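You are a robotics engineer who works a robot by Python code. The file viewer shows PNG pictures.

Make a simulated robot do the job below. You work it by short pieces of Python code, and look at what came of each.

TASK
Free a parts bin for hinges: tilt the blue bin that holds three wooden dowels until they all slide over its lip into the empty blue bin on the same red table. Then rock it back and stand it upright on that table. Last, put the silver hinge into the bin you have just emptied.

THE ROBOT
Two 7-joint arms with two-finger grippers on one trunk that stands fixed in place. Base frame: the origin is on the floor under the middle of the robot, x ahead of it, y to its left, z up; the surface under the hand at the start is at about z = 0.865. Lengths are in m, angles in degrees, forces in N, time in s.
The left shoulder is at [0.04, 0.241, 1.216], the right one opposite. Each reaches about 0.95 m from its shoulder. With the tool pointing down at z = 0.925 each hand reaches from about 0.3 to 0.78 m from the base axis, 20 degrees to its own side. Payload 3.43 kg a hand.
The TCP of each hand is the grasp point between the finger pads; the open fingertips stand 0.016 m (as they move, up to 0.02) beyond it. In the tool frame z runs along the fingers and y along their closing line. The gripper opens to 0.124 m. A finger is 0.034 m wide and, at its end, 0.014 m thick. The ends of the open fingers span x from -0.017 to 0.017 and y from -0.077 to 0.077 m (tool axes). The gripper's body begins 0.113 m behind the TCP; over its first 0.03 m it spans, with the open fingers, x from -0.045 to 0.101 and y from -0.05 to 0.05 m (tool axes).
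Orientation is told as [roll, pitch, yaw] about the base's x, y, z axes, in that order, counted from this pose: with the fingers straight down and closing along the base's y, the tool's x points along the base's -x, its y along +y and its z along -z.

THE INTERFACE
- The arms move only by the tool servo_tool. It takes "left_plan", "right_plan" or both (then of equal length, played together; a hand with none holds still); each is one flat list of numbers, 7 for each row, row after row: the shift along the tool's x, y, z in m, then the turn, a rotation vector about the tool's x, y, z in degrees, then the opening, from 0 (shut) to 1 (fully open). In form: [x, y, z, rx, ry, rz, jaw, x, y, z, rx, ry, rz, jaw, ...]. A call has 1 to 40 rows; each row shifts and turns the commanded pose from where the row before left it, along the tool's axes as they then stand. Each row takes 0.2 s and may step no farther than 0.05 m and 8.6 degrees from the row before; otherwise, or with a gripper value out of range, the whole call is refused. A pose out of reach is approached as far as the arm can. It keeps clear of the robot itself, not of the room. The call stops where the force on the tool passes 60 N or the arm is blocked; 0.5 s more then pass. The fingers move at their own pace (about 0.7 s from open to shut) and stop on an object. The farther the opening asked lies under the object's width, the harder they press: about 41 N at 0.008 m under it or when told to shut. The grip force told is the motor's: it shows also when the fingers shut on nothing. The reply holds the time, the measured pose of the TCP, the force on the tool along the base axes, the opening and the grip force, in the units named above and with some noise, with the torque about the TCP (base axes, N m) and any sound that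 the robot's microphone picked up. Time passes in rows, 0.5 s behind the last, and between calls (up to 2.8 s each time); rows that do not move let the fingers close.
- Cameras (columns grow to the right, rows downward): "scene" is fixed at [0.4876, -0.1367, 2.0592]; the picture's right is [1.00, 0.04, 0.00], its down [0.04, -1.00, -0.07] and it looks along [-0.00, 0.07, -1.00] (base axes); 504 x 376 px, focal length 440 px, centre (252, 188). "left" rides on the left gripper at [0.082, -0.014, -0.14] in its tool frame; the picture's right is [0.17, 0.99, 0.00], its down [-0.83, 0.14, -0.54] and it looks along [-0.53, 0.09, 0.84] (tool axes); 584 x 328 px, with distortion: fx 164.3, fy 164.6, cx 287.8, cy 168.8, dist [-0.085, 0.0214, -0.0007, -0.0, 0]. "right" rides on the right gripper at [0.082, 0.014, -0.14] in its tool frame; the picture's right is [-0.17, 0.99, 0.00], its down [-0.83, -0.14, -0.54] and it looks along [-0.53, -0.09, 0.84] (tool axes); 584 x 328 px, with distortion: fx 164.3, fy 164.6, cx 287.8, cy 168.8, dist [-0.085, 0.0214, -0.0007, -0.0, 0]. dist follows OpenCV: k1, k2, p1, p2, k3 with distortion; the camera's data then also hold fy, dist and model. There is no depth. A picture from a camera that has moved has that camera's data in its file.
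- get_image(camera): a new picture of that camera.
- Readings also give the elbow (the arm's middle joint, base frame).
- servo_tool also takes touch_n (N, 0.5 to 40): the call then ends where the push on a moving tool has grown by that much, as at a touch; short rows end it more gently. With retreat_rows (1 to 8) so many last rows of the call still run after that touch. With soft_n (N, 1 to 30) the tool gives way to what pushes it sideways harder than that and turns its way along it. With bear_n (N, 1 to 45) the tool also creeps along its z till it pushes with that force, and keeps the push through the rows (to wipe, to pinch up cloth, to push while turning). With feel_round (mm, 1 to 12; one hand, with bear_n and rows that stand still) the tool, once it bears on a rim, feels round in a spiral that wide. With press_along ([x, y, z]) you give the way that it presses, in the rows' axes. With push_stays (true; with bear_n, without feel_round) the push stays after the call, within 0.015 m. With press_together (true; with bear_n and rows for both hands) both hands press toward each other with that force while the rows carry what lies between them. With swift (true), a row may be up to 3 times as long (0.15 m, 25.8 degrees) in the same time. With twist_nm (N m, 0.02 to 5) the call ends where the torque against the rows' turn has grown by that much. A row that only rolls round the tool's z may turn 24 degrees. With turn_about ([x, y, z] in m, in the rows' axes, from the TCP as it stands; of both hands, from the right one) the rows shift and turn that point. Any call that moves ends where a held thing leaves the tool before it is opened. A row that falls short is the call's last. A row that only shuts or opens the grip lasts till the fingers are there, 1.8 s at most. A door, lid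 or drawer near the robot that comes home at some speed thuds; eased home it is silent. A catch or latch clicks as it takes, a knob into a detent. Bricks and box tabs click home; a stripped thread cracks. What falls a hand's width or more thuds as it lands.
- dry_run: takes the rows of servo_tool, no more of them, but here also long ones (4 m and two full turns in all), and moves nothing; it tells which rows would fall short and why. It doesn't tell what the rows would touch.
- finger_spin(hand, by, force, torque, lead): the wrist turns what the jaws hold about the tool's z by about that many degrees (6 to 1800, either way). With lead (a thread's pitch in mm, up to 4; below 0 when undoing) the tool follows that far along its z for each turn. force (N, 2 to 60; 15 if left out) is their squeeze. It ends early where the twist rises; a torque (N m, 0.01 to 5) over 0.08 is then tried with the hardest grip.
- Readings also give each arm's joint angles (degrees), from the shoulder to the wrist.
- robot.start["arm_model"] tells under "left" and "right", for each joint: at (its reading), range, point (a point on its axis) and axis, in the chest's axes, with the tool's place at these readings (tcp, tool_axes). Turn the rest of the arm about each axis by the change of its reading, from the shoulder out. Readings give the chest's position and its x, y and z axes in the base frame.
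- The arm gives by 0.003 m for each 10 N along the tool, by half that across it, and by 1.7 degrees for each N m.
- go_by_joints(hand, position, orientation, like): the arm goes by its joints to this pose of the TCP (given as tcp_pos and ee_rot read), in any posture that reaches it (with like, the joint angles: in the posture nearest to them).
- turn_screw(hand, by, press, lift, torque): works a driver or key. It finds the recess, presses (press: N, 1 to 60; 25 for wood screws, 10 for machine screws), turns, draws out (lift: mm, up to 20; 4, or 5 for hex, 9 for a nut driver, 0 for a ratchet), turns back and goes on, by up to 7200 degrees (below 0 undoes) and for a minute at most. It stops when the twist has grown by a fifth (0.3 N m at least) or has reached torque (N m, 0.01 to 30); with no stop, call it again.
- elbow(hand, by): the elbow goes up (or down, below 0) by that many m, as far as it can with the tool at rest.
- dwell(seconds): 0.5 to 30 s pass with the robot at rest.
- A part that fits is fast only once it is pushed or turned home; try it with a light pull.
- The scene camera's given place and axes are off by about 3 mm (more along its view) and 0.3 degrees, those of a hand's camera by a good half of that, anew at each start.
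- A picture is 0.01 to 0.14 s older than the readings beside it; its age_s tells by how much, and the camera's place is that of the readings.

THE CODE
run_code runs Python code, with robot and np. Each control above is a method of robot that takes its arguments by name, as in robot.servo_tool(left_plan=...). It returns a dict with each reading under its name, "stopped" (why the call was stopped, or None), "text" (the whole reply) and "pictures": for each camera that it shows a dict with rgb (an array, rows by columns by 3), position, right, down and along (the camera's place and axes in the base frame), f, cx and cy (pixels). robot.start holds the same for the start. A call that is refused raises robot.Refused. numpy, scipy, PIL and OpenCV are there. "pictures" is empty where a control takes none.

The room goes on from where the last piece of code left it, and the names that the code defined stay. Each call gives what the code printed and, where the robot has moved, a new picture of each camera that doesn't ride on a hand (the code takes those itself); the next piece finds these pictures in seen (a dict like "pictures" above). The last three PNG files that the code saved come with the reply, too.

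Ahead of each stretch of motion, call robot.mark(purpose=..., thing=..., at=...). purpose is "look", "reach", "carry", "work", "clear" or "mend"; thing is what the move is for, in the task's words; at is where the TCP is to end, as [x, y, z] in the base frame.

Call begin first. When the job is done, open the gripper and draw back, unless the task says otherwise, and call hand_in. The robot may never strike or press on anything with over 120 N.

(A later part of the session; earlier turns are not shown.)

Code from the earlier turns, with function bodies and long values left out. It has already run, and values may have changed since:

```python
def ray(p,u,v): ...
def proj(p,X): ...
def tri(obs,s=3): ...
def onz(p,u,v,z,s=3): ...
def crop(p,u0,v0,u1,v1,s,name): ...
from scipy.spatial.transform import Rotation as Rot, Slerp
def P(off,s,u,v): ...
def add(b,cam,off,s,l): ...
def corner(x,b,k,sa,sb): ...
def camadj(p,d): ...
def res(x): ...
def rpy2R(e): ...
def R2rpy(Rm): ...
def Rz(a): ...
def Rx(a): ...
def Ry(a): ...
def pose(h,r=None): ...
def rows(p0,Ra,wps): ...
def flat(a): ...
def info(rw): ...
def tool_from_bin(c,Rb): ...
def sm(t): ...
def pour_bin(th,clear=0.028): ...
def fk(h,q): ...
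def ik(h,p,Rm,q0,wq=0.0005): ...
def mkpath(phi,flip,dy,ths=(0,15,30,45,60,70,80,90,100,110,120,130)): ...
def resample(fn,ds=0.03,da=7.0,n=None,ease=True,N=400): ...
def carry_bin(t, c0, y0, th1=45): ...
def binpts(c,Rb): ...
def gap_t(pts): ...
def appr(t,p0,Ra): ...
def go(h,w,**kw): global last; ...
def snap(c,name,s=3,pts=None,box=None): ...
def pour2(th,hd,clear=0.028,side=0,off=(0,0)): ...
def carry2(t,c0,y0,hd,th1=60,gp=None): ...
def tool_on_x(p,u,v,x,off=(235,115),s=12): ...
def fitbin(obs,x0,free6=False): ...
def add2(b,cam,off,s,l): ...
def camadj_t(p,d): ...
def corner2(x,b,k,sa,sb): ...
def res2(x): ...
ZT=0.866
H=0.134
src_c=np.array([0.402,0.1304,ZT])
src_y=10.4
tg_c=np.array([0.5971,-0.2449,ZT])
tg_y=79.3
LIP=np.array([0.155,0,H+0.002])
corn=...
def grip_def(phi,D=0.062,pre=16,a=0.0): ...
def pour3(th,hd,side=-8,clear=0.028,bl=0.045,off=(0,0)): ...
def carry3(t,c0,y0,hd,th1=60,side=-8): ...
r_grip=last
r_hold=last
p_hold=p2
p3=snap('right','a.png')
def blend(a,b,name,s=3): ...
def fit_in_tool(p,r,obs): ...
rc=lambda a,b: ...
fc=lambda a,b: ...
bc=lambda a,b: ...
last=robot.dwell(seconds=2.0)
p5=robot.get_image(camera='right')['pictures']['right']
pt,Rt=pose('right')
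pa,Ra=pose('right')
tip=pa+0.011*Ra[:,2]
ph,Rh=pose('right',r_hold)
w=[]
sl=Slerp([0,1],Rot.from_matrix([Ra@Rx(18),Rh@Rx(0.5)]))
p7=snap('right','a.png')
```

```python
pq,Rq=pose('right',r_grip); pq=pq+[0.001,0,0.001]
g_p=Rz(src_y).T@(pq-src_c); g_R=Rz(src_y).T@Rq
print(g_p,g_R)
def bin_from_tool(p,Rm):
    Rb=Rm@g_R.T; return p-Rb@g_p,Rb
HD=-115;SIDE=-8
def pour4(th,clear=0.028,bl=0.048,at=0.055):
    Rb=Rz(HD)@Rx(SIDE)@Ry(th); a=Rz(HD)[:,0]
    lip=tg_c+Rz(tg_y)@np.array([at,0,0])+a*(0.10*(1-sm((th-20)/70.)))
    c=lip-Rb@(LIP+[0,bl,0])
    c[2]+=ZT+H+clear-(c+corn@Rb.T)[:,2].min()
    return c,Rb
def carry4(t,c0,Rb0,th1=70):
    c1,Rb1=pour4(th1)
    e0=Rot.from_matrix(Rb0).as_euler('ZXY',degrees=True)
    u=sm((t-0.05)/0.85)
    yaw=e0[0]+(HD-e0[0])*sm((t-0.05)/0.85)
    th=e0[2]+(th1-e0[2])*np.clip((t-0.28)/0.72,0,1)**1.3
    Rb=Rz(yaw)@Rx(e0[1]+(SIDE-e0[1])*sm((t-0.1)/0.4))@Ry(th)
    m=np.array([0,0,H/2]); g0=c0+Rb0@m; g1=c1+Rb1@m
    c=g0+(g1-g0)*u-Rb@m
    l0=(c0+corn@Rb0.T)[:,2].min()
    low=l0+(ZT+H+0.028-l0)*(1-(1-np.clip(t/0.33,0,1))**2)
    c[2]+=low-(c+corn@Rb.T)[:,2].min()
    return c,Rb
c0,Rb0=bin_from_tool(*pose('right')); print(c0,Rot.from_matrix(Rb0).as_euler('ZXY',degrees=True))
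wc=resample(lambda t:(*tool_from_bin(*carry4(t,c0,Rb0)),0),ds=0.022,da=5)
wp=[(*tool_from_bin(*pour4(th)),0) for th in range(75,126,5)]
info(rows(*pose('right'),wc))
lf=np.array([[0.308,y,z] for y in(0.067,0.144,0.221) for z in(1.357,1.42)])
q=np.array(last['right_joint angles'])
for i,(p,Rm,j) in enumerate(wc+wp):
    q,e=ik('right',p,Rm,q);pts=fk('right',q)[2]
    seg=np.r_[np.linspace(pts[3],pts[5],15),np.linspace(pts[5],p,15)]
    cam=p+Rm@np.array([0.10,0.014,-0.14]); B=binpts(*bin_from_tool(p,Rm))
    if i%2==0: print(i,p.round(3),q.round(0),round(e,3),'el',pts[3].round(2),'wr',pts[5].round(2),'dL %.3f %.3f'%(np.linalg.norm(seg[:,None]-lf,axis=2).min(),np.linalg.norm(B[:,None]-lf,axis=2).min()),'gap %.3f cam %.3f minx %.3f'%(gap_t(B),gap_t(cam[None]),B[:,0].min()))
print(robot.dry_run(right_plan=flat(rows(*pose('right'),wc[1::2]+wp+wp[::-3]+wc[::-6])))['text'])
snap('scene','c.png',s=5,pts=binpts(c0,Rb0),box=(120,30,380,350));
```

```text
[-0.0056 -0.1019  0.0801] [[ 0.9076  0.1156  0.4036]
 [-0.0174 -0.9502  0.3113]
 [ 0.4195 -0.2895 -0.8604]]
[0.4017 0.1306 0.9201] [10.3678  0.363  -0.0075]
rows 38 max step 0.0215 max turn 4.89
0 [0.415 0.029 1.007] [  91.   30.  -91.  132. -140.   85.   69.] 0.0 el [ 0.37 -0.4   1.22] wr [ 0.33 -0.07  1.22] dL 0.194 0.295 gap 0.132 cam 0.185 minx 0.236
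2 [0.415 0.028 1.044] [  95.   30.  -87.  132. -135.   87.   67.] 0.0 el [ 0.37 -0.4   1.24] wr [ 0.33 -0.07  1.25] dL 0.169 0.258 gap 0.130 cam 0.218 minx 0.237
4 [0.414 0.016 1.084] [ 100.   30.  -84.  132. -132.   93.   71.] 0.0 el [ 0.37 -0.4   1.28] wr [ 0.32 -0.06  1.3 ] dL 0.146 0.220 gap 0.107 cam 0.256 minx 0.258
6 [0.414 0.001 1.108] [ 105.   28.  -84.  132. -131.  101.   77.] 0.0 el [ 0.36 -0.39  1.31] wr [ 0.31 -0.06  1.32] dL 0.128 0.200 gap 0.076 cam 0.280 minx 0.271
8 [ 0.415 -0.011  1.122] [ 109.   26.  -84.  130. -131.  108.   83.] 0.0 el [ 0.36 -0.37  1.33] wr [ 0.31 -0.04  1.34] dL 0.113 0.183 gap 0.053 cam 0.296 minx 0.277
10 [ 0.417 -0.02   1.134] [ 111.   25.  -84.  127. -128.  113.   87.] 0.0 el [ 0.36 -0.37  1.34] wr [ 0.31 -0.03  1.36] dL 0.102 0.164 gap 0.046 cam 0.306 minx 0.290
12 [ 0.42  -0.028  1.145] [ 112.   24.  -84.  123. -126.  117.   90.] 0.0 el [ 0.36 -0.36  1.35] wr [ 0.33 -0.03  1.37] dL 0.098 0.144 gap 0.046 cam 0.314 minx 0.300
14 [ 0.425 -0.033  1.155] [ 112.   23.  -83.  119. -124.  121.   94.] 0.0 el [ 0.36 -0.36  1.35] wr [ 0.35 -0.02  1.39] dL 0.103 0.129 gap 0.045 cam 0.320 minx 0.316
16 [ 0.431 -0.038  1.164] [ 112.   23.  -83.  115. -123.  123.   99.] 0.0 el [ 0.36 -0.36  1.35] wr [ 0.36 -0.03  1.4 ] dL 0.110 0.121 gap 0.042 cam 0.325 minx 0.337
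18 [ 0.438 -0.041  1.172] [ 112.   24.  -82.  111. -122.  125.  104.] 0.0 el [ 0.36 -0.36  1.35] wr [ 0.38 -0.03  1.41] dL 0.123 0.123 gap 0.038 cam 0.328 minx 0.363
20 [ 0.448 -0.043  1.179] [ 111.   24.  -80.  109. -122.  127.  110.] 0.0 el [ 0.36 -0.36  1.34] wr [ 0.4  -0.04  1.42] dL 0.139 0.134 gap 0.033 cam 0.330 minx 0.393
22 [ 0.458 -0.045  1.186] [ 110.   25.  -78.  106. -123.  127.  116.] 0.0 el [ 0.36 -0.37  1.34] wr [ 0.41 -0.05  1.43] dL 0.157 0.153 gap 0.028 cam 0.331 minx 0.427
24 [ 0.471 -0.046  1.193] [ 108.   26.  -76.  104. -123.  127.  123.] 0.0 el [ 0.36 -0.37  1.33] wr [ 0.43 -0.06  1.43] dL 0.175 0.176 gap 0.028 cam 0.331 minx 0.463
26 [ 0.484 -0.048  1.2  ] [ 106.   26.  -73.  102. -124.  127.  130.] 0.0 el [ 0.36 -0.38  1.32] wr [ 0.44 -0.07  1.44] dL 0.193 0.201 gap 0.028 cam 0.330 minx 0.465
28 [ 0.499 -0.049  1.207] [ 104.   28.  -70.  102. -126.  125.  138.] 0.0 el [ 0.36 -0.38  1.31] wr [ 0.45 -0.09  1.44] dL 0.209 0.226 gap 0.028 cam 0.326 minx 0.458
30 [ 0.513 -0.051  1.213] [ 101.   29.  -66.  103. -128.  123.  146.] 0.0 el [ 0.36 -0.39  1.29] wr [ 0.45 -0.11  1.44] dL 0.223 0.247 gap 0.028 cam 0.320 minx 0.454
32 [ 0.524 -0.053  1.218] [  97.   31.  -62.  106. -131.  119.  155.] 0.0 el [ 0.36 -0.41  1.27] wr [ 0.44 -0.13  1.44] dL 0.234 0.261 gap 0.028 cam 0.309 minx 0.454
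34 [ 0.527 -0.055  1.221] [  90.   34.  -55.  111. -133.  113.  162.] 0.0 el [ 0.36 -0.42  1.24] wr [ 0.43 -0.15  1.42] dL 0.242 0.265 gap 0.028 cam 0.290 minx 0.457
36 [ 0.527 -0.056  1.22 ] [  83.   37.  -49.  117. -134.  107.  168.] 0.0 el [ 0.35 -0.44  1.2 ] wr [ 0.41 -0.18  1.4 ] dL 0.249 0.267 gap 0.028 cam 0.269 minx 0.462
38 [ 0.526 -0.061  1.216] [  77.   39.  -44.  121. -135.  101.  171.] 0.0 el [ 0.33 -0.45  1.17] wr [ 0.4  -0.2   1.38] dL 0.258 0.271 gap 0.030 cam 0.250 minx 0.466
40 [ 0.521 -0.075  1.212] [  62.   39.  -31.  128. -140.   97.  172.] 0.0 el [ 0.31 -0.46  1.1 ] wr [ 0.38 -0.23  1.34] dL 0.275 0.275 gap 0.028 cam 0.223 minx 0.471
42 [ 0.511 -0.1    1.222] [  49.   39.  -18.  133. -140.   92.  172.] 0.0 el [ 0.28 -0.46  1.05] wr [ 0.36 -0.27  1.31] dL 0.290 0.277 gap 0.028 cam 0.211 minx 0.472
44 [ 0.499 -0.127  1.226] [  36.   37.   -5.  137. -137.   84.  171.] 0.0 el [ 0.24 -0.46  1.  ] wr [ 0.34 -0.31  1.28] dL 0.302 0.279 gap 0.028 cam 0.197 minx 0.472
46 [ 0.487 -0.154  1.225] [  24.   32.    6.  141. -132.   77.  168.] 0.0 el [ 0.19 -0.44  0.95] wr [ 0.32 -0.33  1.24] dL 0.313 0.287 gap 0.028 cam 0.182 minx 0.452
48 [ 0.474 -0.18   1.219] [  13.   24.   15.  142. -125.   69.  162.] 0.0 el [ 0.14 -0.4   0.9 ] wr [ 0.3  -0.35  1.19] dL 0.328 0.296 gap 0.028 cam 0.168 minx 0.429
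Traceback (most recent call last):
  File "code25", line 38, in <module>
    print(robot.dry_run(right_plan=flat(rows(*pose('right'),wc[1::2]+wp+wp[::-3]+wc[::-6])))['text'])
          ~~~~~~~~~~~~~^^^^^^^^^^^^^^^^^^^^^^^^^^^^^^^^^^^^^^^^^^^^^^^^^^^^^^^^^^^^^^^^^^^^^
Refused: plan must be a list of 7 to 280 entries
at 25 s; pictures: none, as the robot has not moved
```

```python
def pour4(th,clear=0.028,bl=0.048,at=0.045):
    Rb=Rz(HD)@Rx(SIDE)@Ry(th); a=Rz(HD)[:,0]
    lip=tg_c+Rz(tg_y)@np.array([at,0,0])+a*(0.12*(1-sm((th-35)/60.)))
    c=lip-Rb@(LIP+[0,bl,0])
    c[2]+=ZT+H+clear-(c+corn@Rb.T)[:,2].min()
    return c,Rb
for HD,SIDE in ((-95,-7),(-103,-7)):
    wc=resample(lambda t:(*tool_from_bin(*carry4(t,c0,Rb0)),0),ds=0.024,da=5)
    wp=[(*tool_from_bin(*pour4(th)),0) for th in range(75,126,5)]
    info(rows(*pose('right'),wc))
    q=np.array(last['right_joint angles'])
    for i,(p,Rm,j) in enumerate(wc+wp):
        q,e=ik('right',p,Rm,q);pts=fk('right',q)[2]
        seg=np.r_[np.linspace(pts[3],pts[5],15),np.linspace(pts[5],p,15)]
        cam=p+Rm@np.array([0.10,0.014,-0.14]); B=binpts(*bin_from_tool(p,Rm))
        if i%3==0: print(i,p.round(3),q.round(0),round(e,3),'el',pts[3].round(2),'wr',pts[5].round(2),'dL %.3f %.3f'%(np.linalg.norm(seg[:,None]-lf,axis=2).min(),np.linalg.norm(B[:,None]-lf,axis=2).min()),'gap %.3f cam %.3f minx %.3f'%(gap_t(B),gap_t(cam[None]),B[:,0].min()))
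    print(robot.dry_run(right_plan=flat(rows(*pose('right'),wc[2::3]+wp+wp[::-3]+wc[::-6])))['text'])
snap('scene','c.png',s=5,pts=binpts(c0,Rb0),box=(120,30,380,350));
```

```text
rows 34 max step 0.0235 max turn 4.89
0 [0.415 0.029 1.008] [  91.   30.  -91.  132. -140.   85.   69.] 0.0 el [ 0.37 -0.4   1.22] wr [ 0.33 -0.07  1.22] dL 0.193 0.294 gap 0.132 cam 0.185 minx 0.236
3 [0.414 0.021 1.07 ] [  98.   30.  -85.  132. -132.   90.   68.] 0.0 el [ 0.37 -0.4   1.26] wr [ 0.33 -0.07  1.28] dL 0.156 0.232 gap 0.119 cam 0.242 minx 0.245
6 [ 0.413 -0.011  1.112] [ 106.   30.  -84.  133. -130.  102.   77.] 0.0 el [ 0.36 -0.4   1.31] wr [ 0.31 -0.07  1.33] dL 0.137 0.196 gap 0.065 cam 0.285 minx 0.270
9 [ 0.414 -0.037  1.133] [ 110.   29.  -83.  129. -127.  110.   83.] 0.0 el [ 0.35 -0.39  1.33] wr [ 0.31 -0.06  1.36] dL 0.129 0.165 gap 0.043 cam 0.303 minx 0.283
12 [ 0.418 -0.057  1.151] [ 112.   30.  -82.  124. -123.  116.   87.] 0.0 el [ 0.35 -0.4   1.34] wr [ 0.34 -0.06  1.38] dL 0.135 0.137 gap 0.042 cam 0.315 minx 0.295
15 [ 0.424 -0.074  1.166] [ 112.   32.  -81.  120. -120.  121.   93.] 0.0 el [ 0.34 -0.41  1.34] wr [ 0.36 -0.08  1.4 ] dL 0.154 0.118 gap 0.037 cam 0.322 minx 0.320
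18 [ 0.433 -0.089  1.178] [ 110.   34.  -78.  116. -118.  123.  101.] 0.0 el [ 0.34 -0.42  1.33] wr [ 0.38 -0.1   1.42] dL 0.182 0.119 gap 0.030 cam 0.325 minx 0.355
21 [ 0.445 -0.101  1.191] [ 108.   37.  -75.  113. -117.  123.  110.] 0.0 el [ 0.33 -0.43  1.32] wr [ 0.4  -0.13  1.43] dL 0.216 0.143 gap 0.028 cam 0.325 minx 0.398
24 [ 0.459 -0.111  1.202] [ 104.   40.  -70.  111. -116.  122.  120.] 0.0 el [ 0.33 -0.45  1.3 ] wr [ 0.42 -0.16  1.44] dL 0.244 0.175 gap 0.028 cam 0.321 minx 0.445
27 [ 0.473 -0.12   1.212] [  99.   44.  -63.  112. -115.  116.  131.] 0.0 el [ 0.32 -0.47  1.27] wr [ 0.42 -0.2   1.44] dL 0.269 0.205 gap 0.028 cam 0.309 minx 0.458
30 [ 0.479 -0.125  1.218] [  89.   50.  -53.  116. -111.  106.  140.] 0.0 el [ 0.3  -0.5   1.23] wr [ 0.42 -0.25  1.42] dL 0.287 0.216 gap 0.028 cam 0.282 minx 0.452
33 [ 0.479 -0.127  1.216] [  79.   53.  -45.  119. -106.   95.  144.] 0.0 el [ 0.27 -0.52  1.19] wr [ 0.41 -0.29  1.39] dL 0.294 0.217 gap 0.028 cam 0.254 minx 0.451
36 [ 0.481 -0.129  1.209] [ 62.  58. -34. 123. -99.  78. 148.] 0.0 el [ 0.24 -0.54  1.14] wr [ 0.4  -0.32  1.33] dL 0.300 0.230 gap 0.028 cam 0.209 minx 0.454
39 [ 0.48  -0.162  1.221] [ 42.  62. -17. 123. -85.  64. 144.] 0.0 el [ 0.18 -0.56  1.11] wr [ 0.39 -0.38  1.29] dL 0.317 0.260 gap 0.028 cam 0.183 minx 0.455
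42 [ 0.476 -0.207  1.222] [ 19.  58.   4. 122. -73.  59. 135.] 0.0 el [ 0.13 -0.55  1.04] wr [ 0.38 -0.43  1.23] dL 0.348 0.292 gap 0.028 cam 0.152 minx 0.455
every row is in reach
rows 35 max step 0.0237 max turn 4.95
0 [0.415 0.029 1.008] [  91.   30.  -91.  132. -140.   85.   69.] 0.0 el [ 0.37 -0.4   1.22] wr [ 0.33 -0.07  1.22] dL 0.193 0.294 gap 0.132 cam 0.186 minx 0.236
3 [0.414 0.021 1.071] [  98.   30.  -85.  132. -132.   90.   69.] 0.0 el [ 0.37 -0.4   1.26] wr [ 0.33 -0.07  1.28] dL 0.155 0.232 gap 0.118 cam 0.243 minx 0.246
6 [ 0.413 -0.009  1.112] [ 106.   29.  -84.  133. -131.  102.   78.] 0.0 el [ 0.36 -0.39  1.31] wr [ 0.31 -0.06  1.33] dL 0.134 0.196 gap 0.065 cam 0.284 minx 0.270
9 [ 0.413 -0.033  1.132] [ 110.   28.  -83.  130. -128.  111.   84.] 0.0 el [ 0.35 -0.39  1.33] wr [ 0.31 -0.06  1.35] dL 0.122 0.167 gap 0.043 cam 0.303 minx 0.283
12 [ 0.417 -0.05   1.149] [ 112.   28.  -82.  124. -124.  117.   90.] 0.0 el [ 0.35 -0.39  1.34] wr [ 0.33 -0.05  1.38] dL 0.124 0.139 gap 0.042 cam 0.315 minx 0.297
15 [ 0.423 -0.065  1.163] [ 112.   29.  -81.  120. -121.  122.   96.] 0.0 el [ 0.35 -0.39  1.35] wr [ 0.36 -0.06  1.4 ] dL 0.139 0.118 gap 0.038 cam 0.322 minx 0.323
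18 [ 0.433 -0.076  1.176] [ 111.   31.  -79.  116. -120.  124.  104.] 0.0 el [ 0.35 -0.4   1.34] wr [ 0.38 -0.08  1.41] dL 0.163 0.118 gap 0.030 cam 0.326 minx 0.360
21 [ 0.446 -0.086  1.187] [ 109.   33.  -76.  112. -120.  125.  113.] 0.0 el [ 0.34 -0.42  1.33] wr [ 0.4  -0.1   1.43] dL 0.194 0.141 gap 0.028 cam 0.327 minx 0.406
24 [ 0.462 -0.094  1.199] [ 105.   36.  -72.  110. -120.  124.  124.] 0.0 el [ 0.34 -0.43  1.31] wr [ 0.42 -0.13  1.44] dL 0.223 0.177 gap 0.028 cam 0.325 minx 0.456
27 [ 0.479 -0.101  1.209] [ 101.   39.  -65.  111. -120.  120.  135.] 0.0 el [ 0.33 -0.45  1.29] wr [ 0.42 -0.17  1.44] dL 0.248 0.212 gap 0.028 cam 0.317 minx 0.452
30 [ 0.491 -0.107  1.217] [  93.   44.  -56.  114. -120.  112.  147.] 0.0 el [ 0.32 -0.47  1.25] wr [ 0.42 -0.21  1.43] dL 0.269 0.237 gap 0.028 cam 0.297 minx 0.446
33 [ 0.49  -0.11   1.217] [  80.   49.  -45.  120. -117.  100.  154.] 0.0 el [ 0.3 -0.5  1.2] wr [ 0.4  -0.25  1.39] dL 0.283 0.239 gap 0.028 cam 0.264 minx 0.448
36 [ 0.493 -0.109  1.209] [  67.   52.  -36.  125. -115.   87.  159.] 0.0 el [ 0.27 -0.52  1.15] wr [ 0.39 -0.28  1.35] dL 0.292 0.243 gap 0.029 cam 0.227 minx 0.454
39 [ 0.489 -0.131  1.219] [  49.   55.  -20.  129. -107.   71.  162.] 0.0 el [ 0.22 -0.54  1.1 ] wr [ 0.38 -0.33  1.31] dL 0.302 0.256 gap 0.028 cam 0.200 minx 0.459
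42 [ 0.48  -0.174  1.223] [ 24.  54.   1. 131. -97.  60. 156.] 0.0 el [ 0.16 -0.54  1.03] wr [ 0.36 -0.38  1.25] dL 0.325 0.280 gap 0.028 cam 0.174 minx 0.459
45 [ 0.47  -0.217  1.216] [  8.  42.  17. 130. -88.  58. 144.] 0.0 el [ 0.11 -0.49  0.96] wr [ 0.34 -0.42  1.19] dL 0.356 0.303 gap 0.028 cam 0.147 minx 0.449
every row is in reach
at 25 s; pictures: scene, c.png
```

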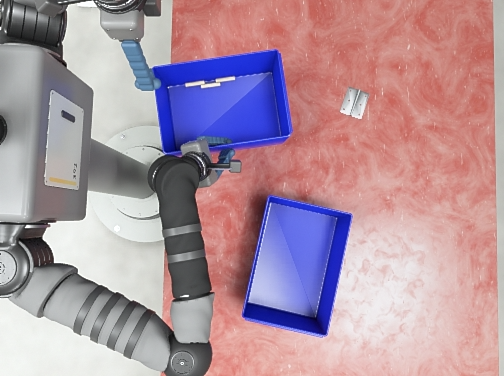

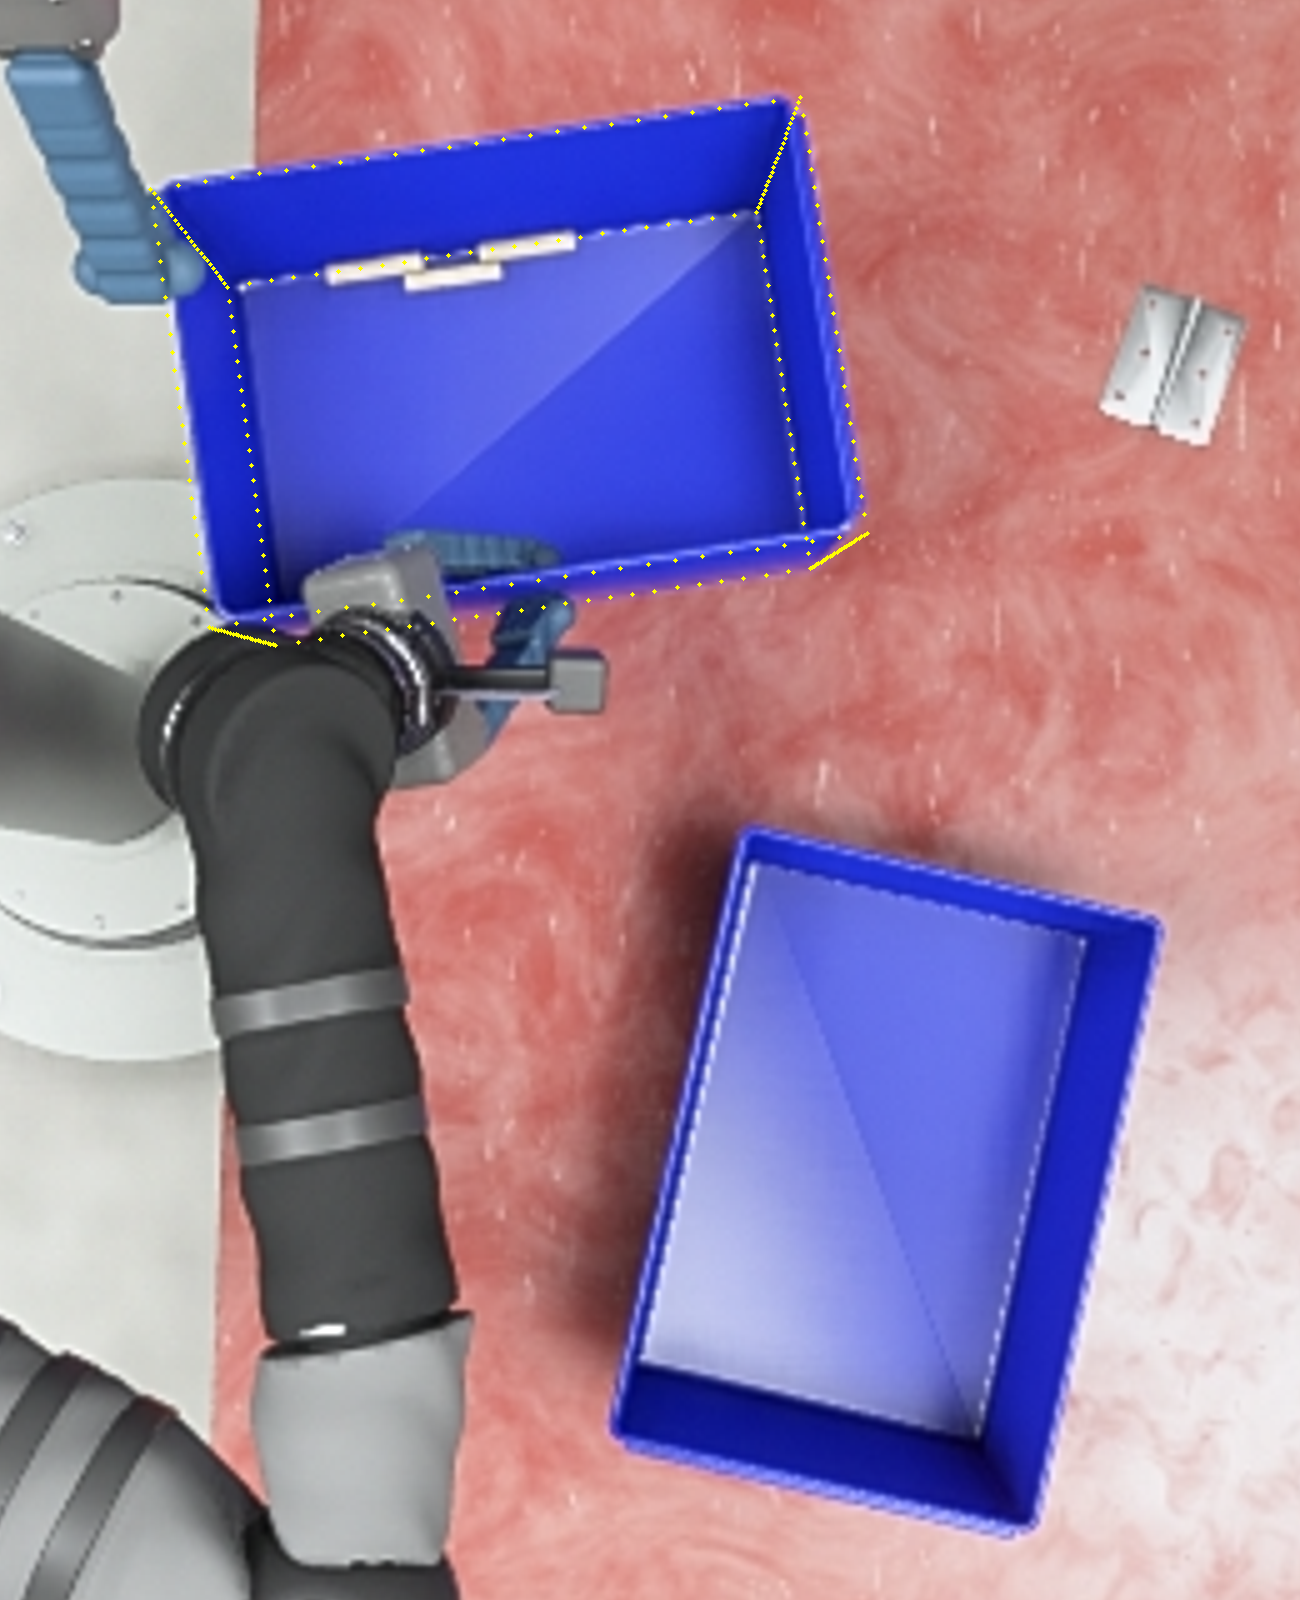

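```python
HD,SIDE=-101,-7
wc=resample(lambda t:(*tool_from_bin(*carry4(t,c0,Rb0)),0),ds=0.025,da=5.5)
robot.mark(purpose='carry',thing='blue bin that holds three wooden dowels',at=[float(v) for v in wc[-1][0]])
go('right',wc)
cb,Rb=bin_from_tool(*pose('right'))
p8=snap('right','a.png',pts=binpts(cb,Rb)); 
snap('scene','b.png',s=5,pts=binpts(cb,Rb),box=(150,80,400,350));
snap('left','c.png',s=5,pts=binpts(cb,Rb),box=(60,60,330,260));
```

```text
rows 32 max step 0.0246 max turn 5.42
None 31.5 {'right_tcp_pos': [0.4881, -0.1136, 1.2172], 'right_ee_rot': [-7.3, -44.5, 70.6], 'right_force': [-0.4, -0.1, -4.0], 'right_ft_torque': [-0.03, 0.35, -0.02], 'right_opening': 0.0045, 'right_grasp_force': 38.9, 'right_joint angles': [78.3, 49.5, -42.9, 120.5, -114.8, 99.0, 152.2], 'right_elbow': [0.2923, -0.5065, 1.1888], "right joints allow a turn about the tool's z of": [20.0, -330.0]}
at 32 s; pictures: scene, a.png, b.png, c.png
```

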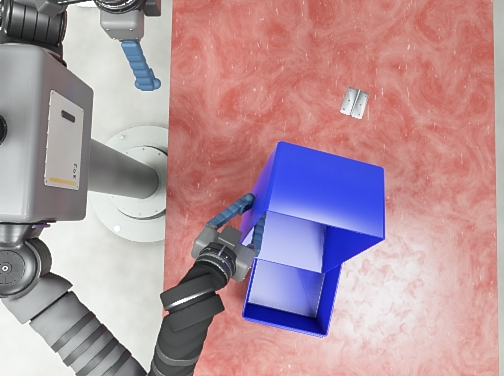

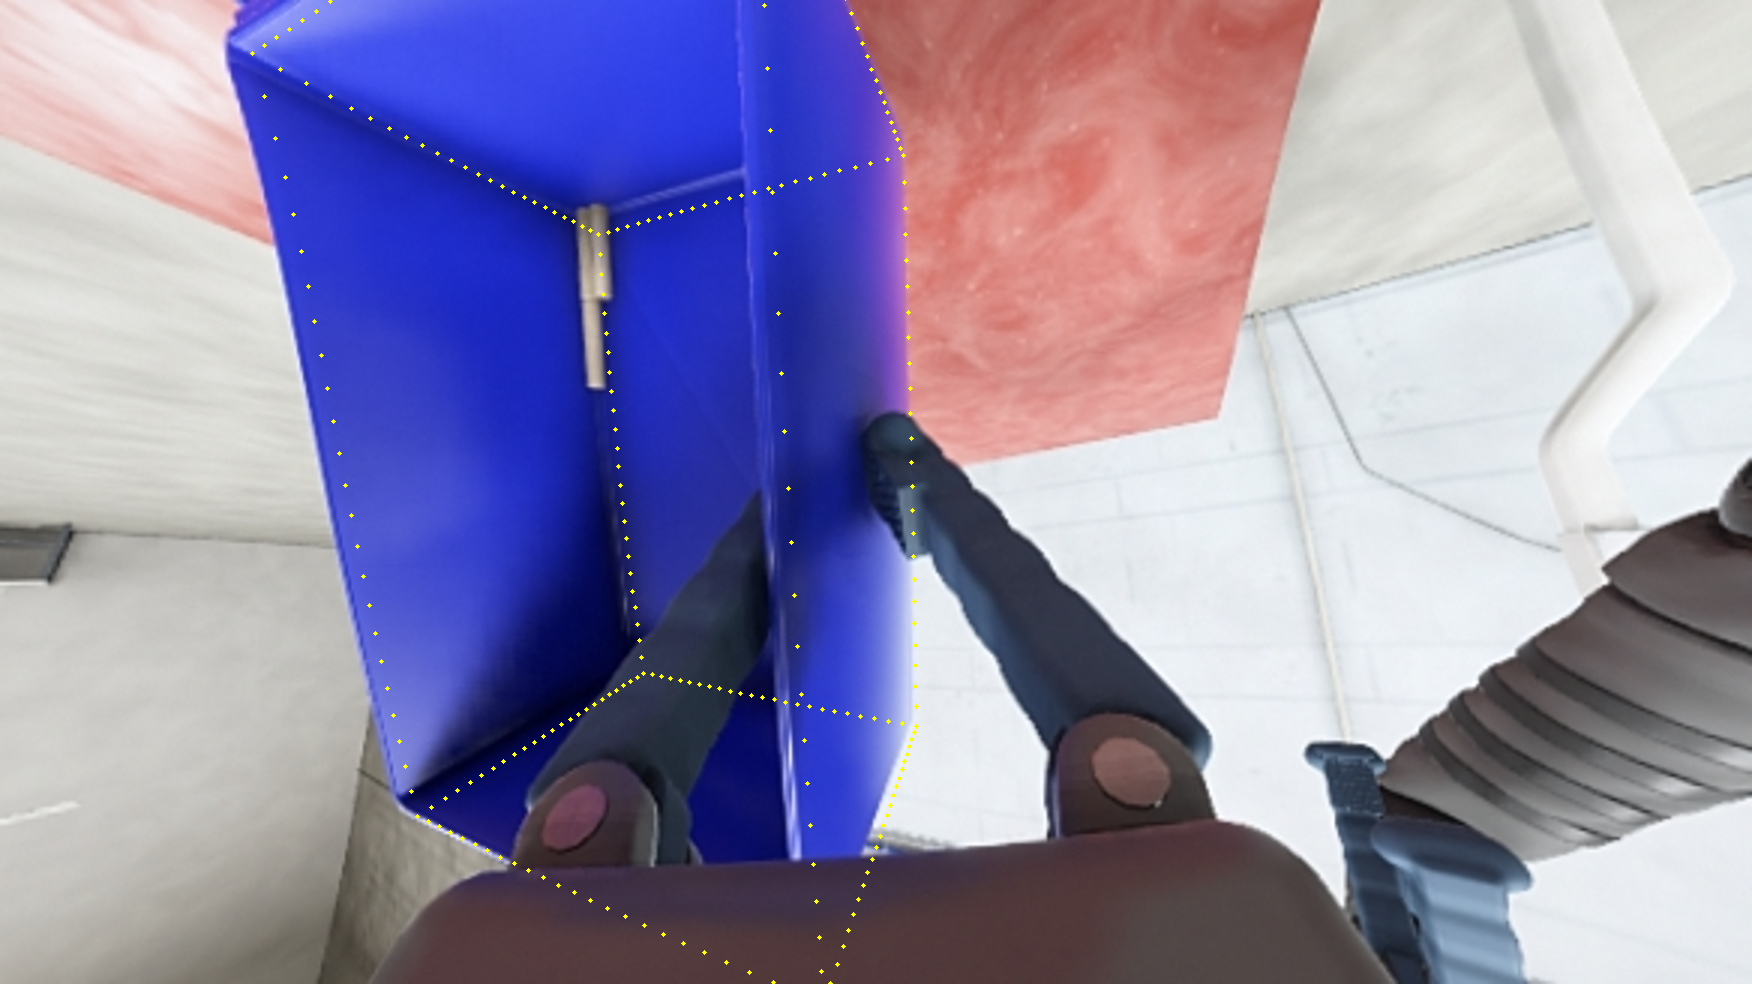

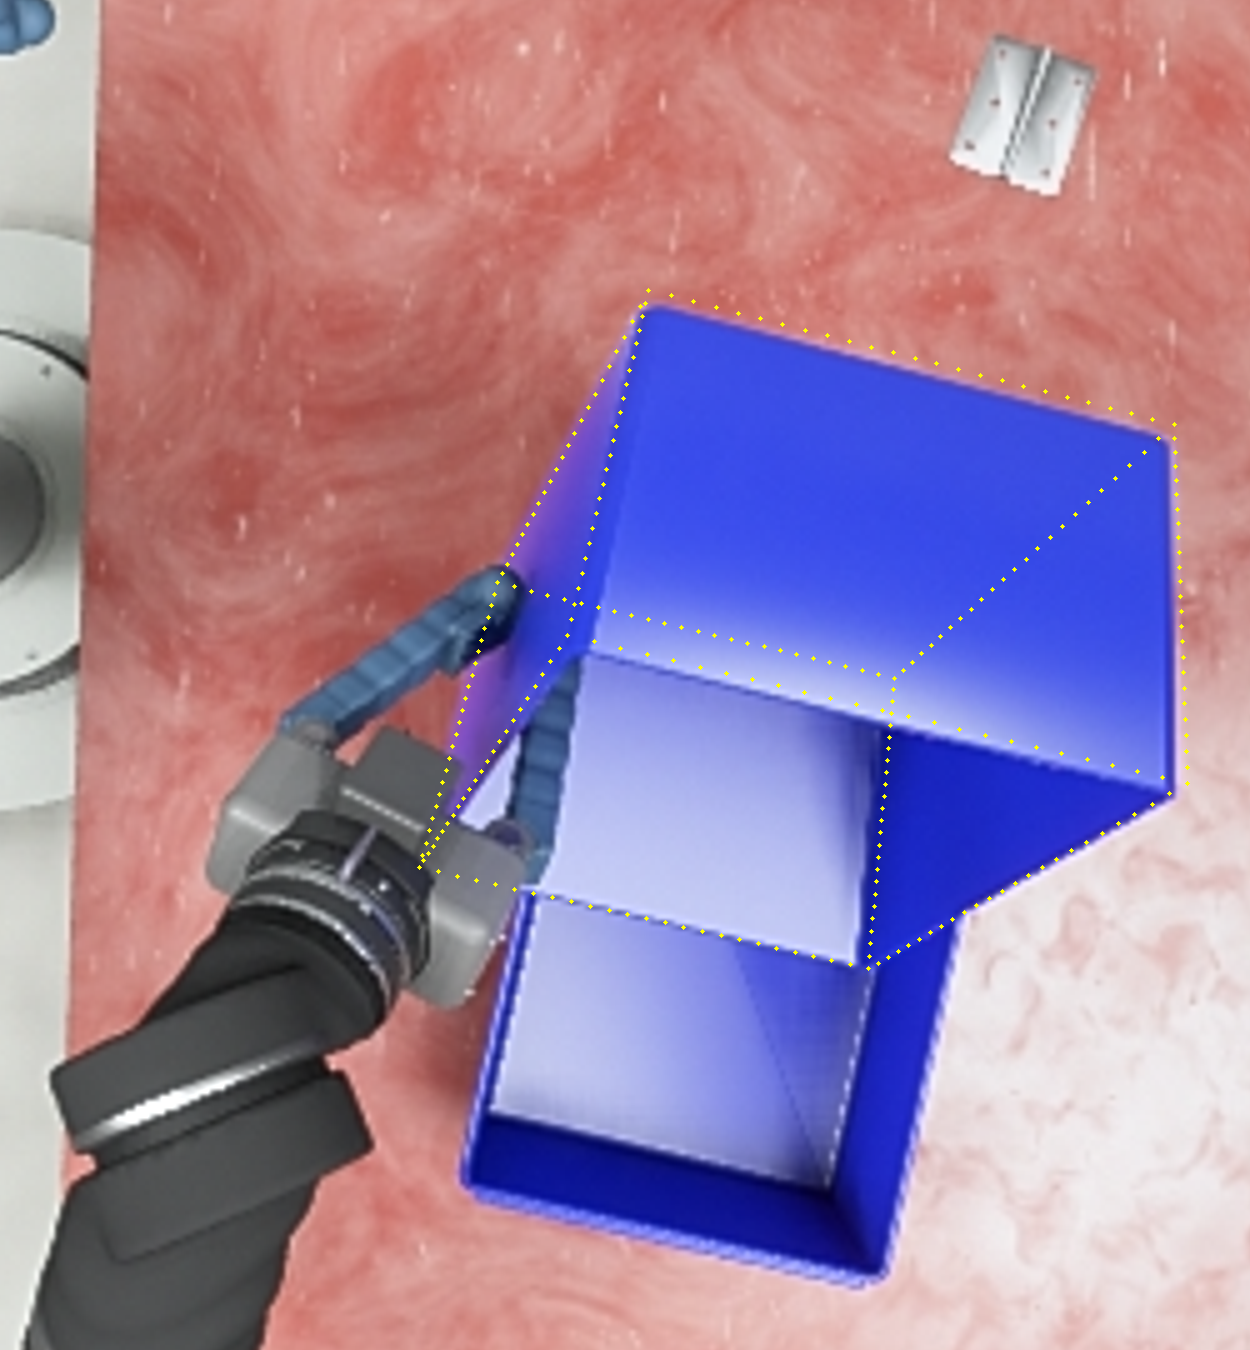

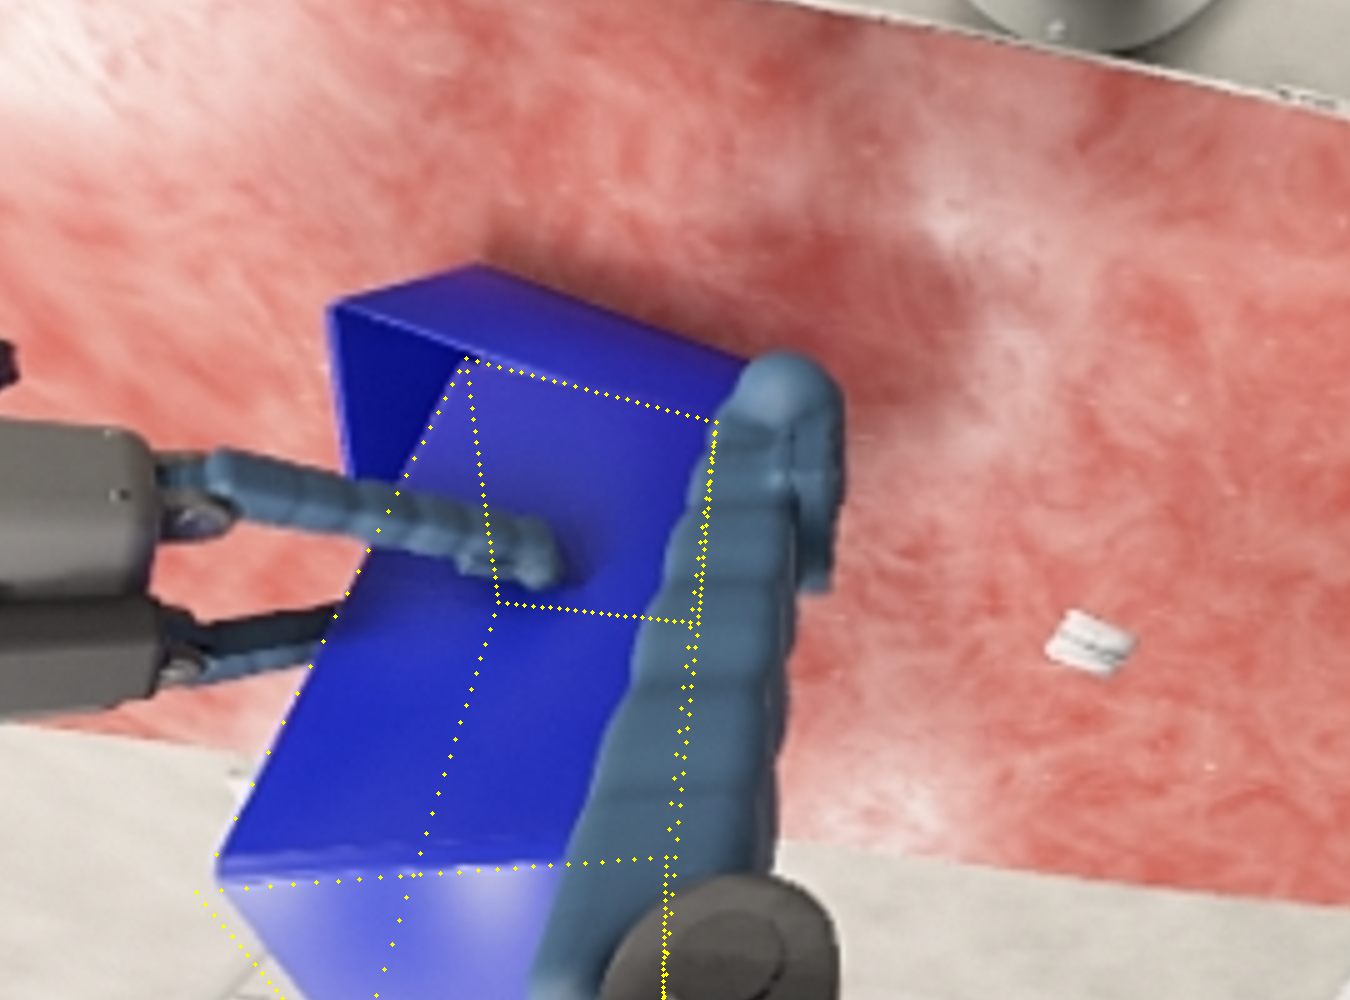

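```python
def pour5(th):
    return pour4(th,clear=0.028,bl=0.048+0.012*sm((th-70)/20.),at=0.05 if th>90 else 0.045+0.005*sm((th-70)/20))
w=[(*tool_from_bin(*pour5(th)),0) for th in (71.5,74.5,78.5,82.5,86,89,92,94.5,97,99,101,102.5,103,103,103)]
print(robot.dry_run(right_plan=flat(rows(*pose('right'),w)))['text'])
robot.mark(purpose='work',thing='blue bin that holds three wooden dowels',at=[float(v) for v in w[-1][0]])
go('right',w); print([l for l in last['text'].split('\n') if not l.startswith(('left','right','chest'))])
cb,Rb=bin_from_tool(*pose('right'))
p9=snap('right','a.png',pts=binpts(cb,Rb)); 
snap('scene','b.png',s=5,pts=binpts(cb,Rb),box=(150,80,400,350));
```

```text
every row is in reach
rows 15 max step 0.0074 max turn 4.0
None 34.6 {'right_tcp_pos': [0.4727, -0.152, 1.2217], 'right_ee_rot': [15.7, -75.7, 46.0], 'right_force': [-0.8, -0.1, -4.0], 'right_mean force': [-0.44, -0.35, -3.3], 'right_ft_torque': [-0.03, 0.36, 0.01], 'right_opening': 0.0045, 'right_grasp_force': 38.6, 'right_joint angles': [35.3, 58.4, -9.6, 131.0, -97.4, 62.0, 158.2], 'right_elbow': [0.1791, -0.5499, 1.0723], "right joints allow a turn about the tool's z of": [10.0, -330.0]}
['clock: 34.6', 'heard: thud']
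at 35 s; pictures: scene, a.png, b.png
```

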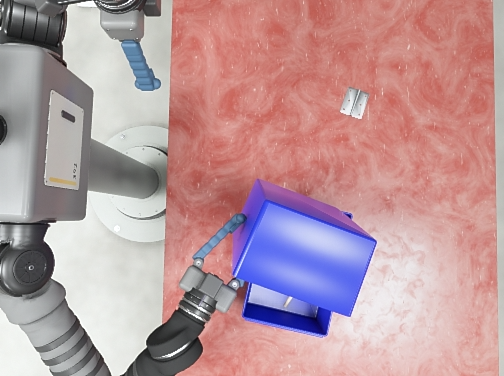

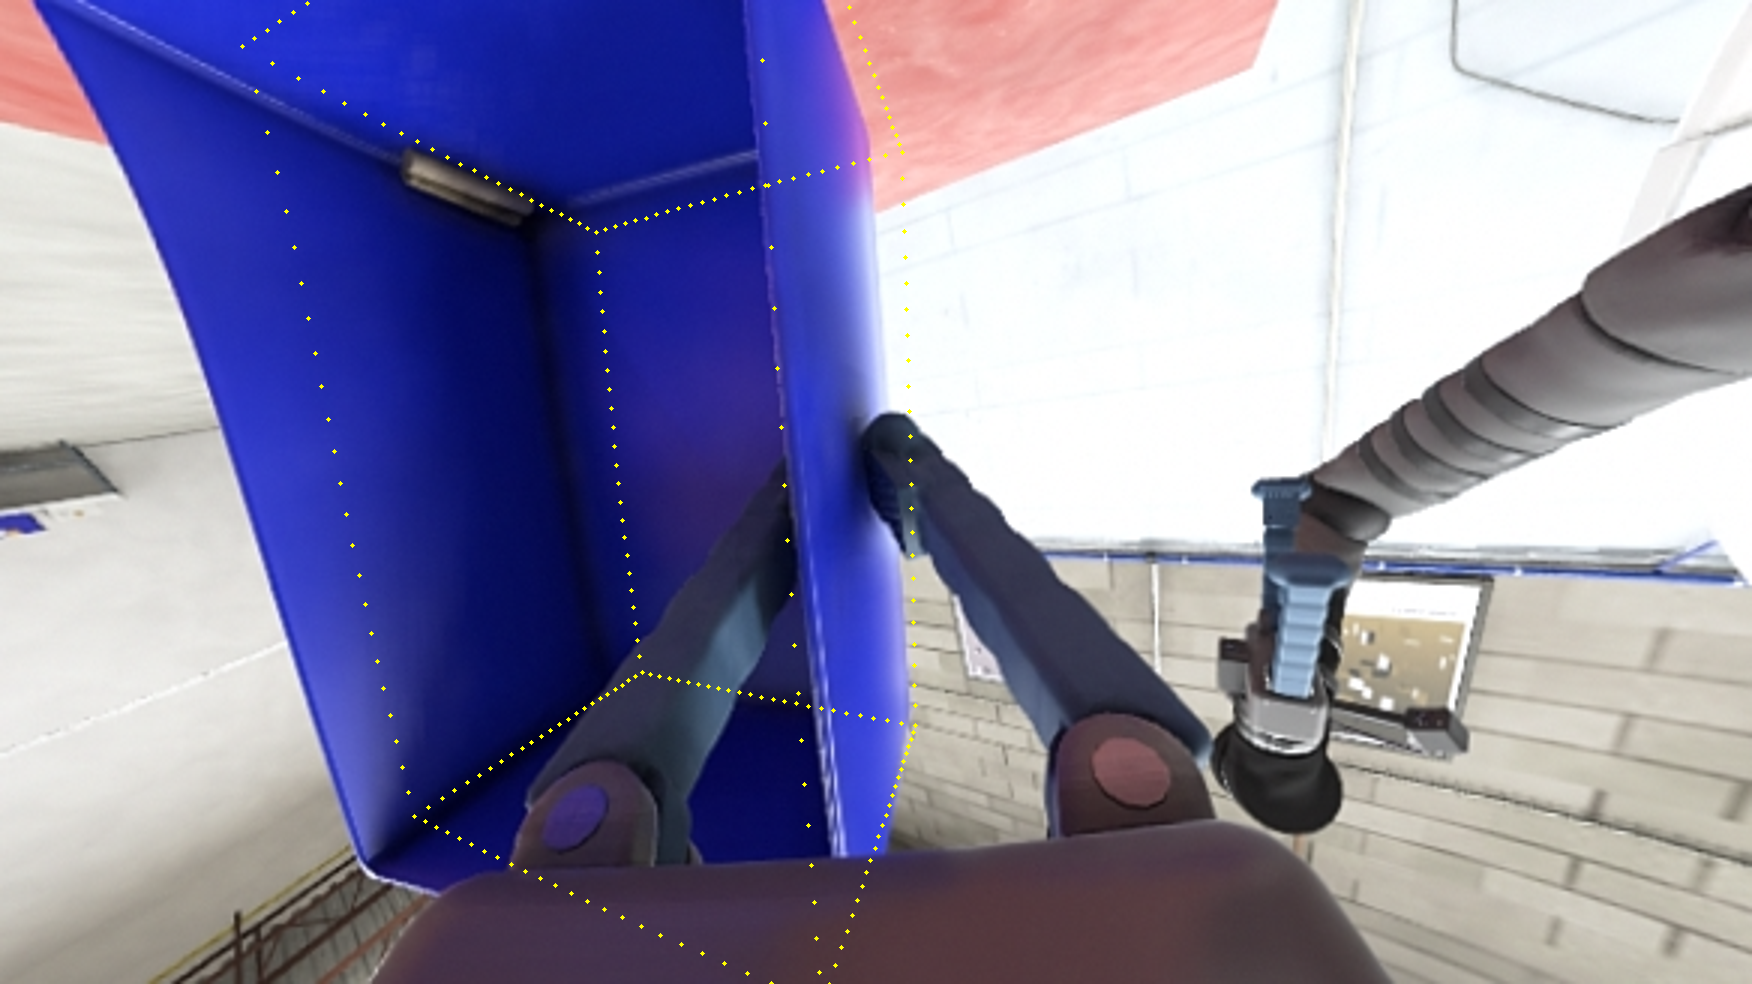

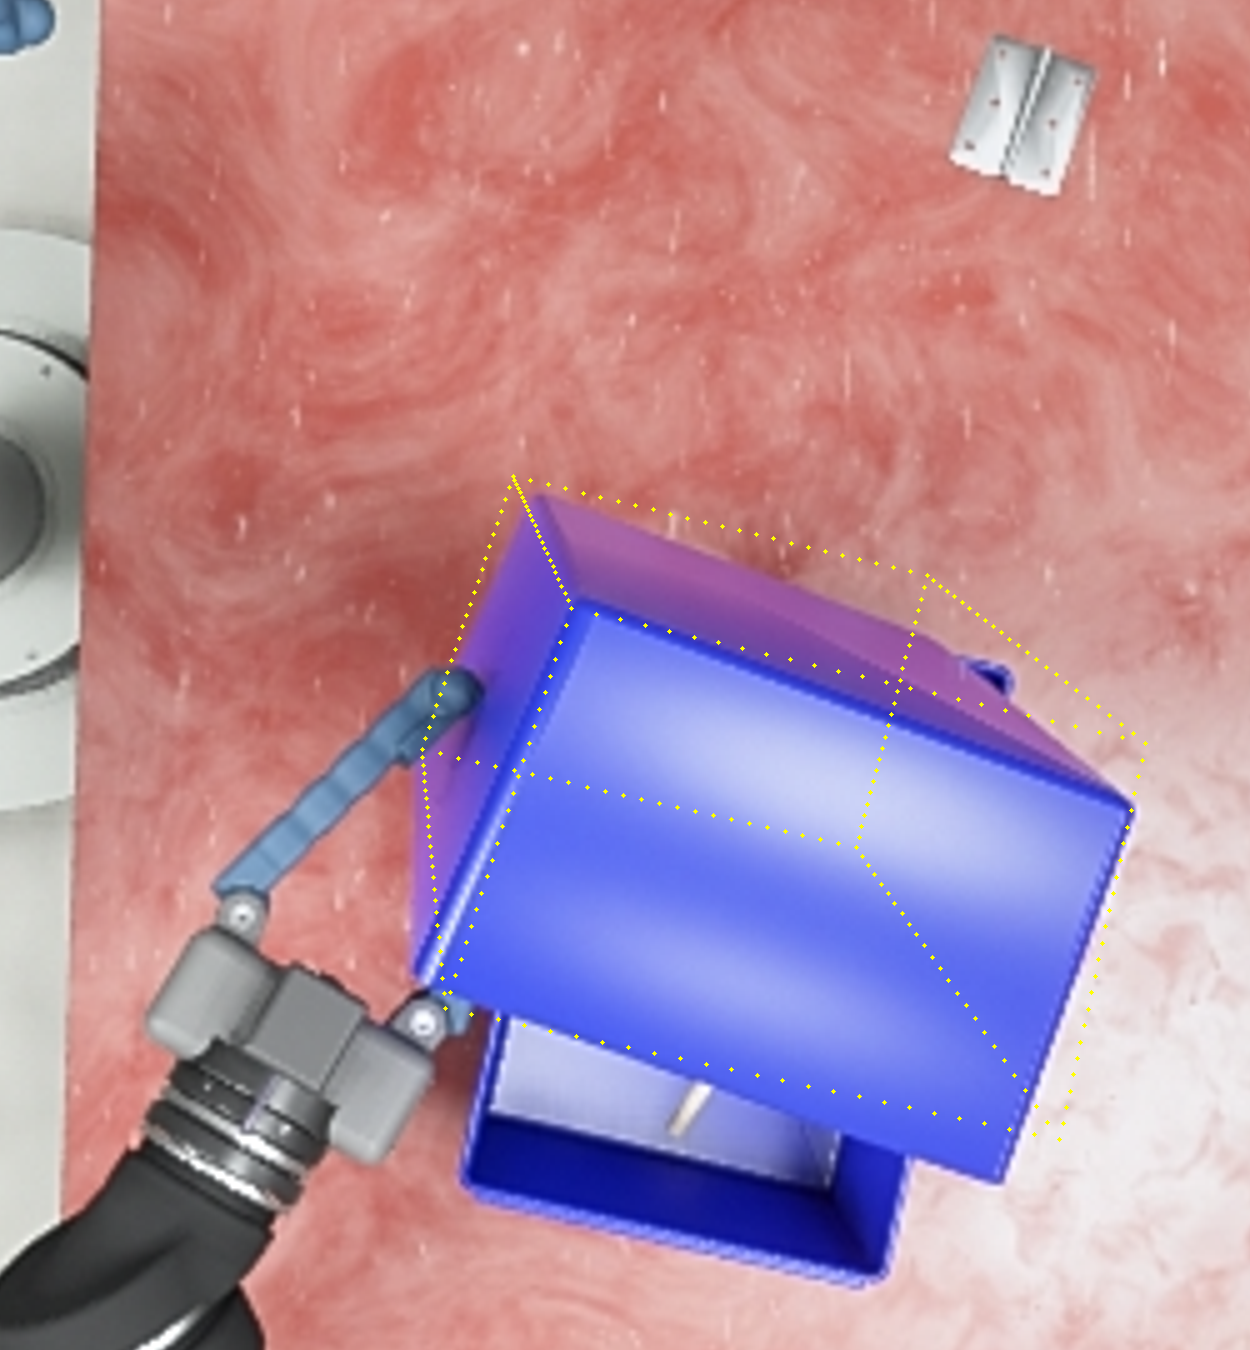

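```python
def pour6(th):
    return pour4(th,clear=0.028,bl=0.06,at=0.05+0.028*np.clip((th-103)/15.,0,1.2))
w=[(*tool_from_bin(*pour6(th)),0) for th in (104,106,108.5,111,113,115,116.5,118,118,118,118)]
print(robot.dry_run(right_plan=flat(rows(*pose('right'),w)))['text'])
robot.mark(purpose='work',thing='blue bin that holds three wooden dowels',at=[float(v) for v in w[-1][0]])
go('right',w); print([l for l in last['text'].split('\n') if not l.startswith(('left','right','chest'))])
cb,Rb=bin_from_tool(*pose('right'))
p10=snap('right','a.png'); 
snap('scene','b.png',s=5,pts=binpts(cb,Rb),box=(150,80,400,350));
```

```text
every row is in reach
rows 11 max step 0.0028 max turn 2.5
None 36.9 {'right_tcp_pos': [0.4676, -0.1664, 1.2208], 'right_ee_rot': [94.3, -81.4, -33.9], 'right_force': [0.1, -0.2, -3.1], 'right_mean force': [0.14, -0.06, -3.29], 'right_ft_torque': [0.06, 0.36, 0.02], 'right_opening': 0.0041, 'right_grasp_force': 37.9, 'right_joint angles': [16.9, 51.1, 3.9, 133.2, -92.1, 51.2, 155.0], 'right_elbow': [0.138, -0.5285, 1.0043], "right joints allow a turn about the tool's z of": [10.0, -320.0]}
['clock: 36.9', 'heard: thud']
at 37 s; pictures: scene, a.png, b.png
```

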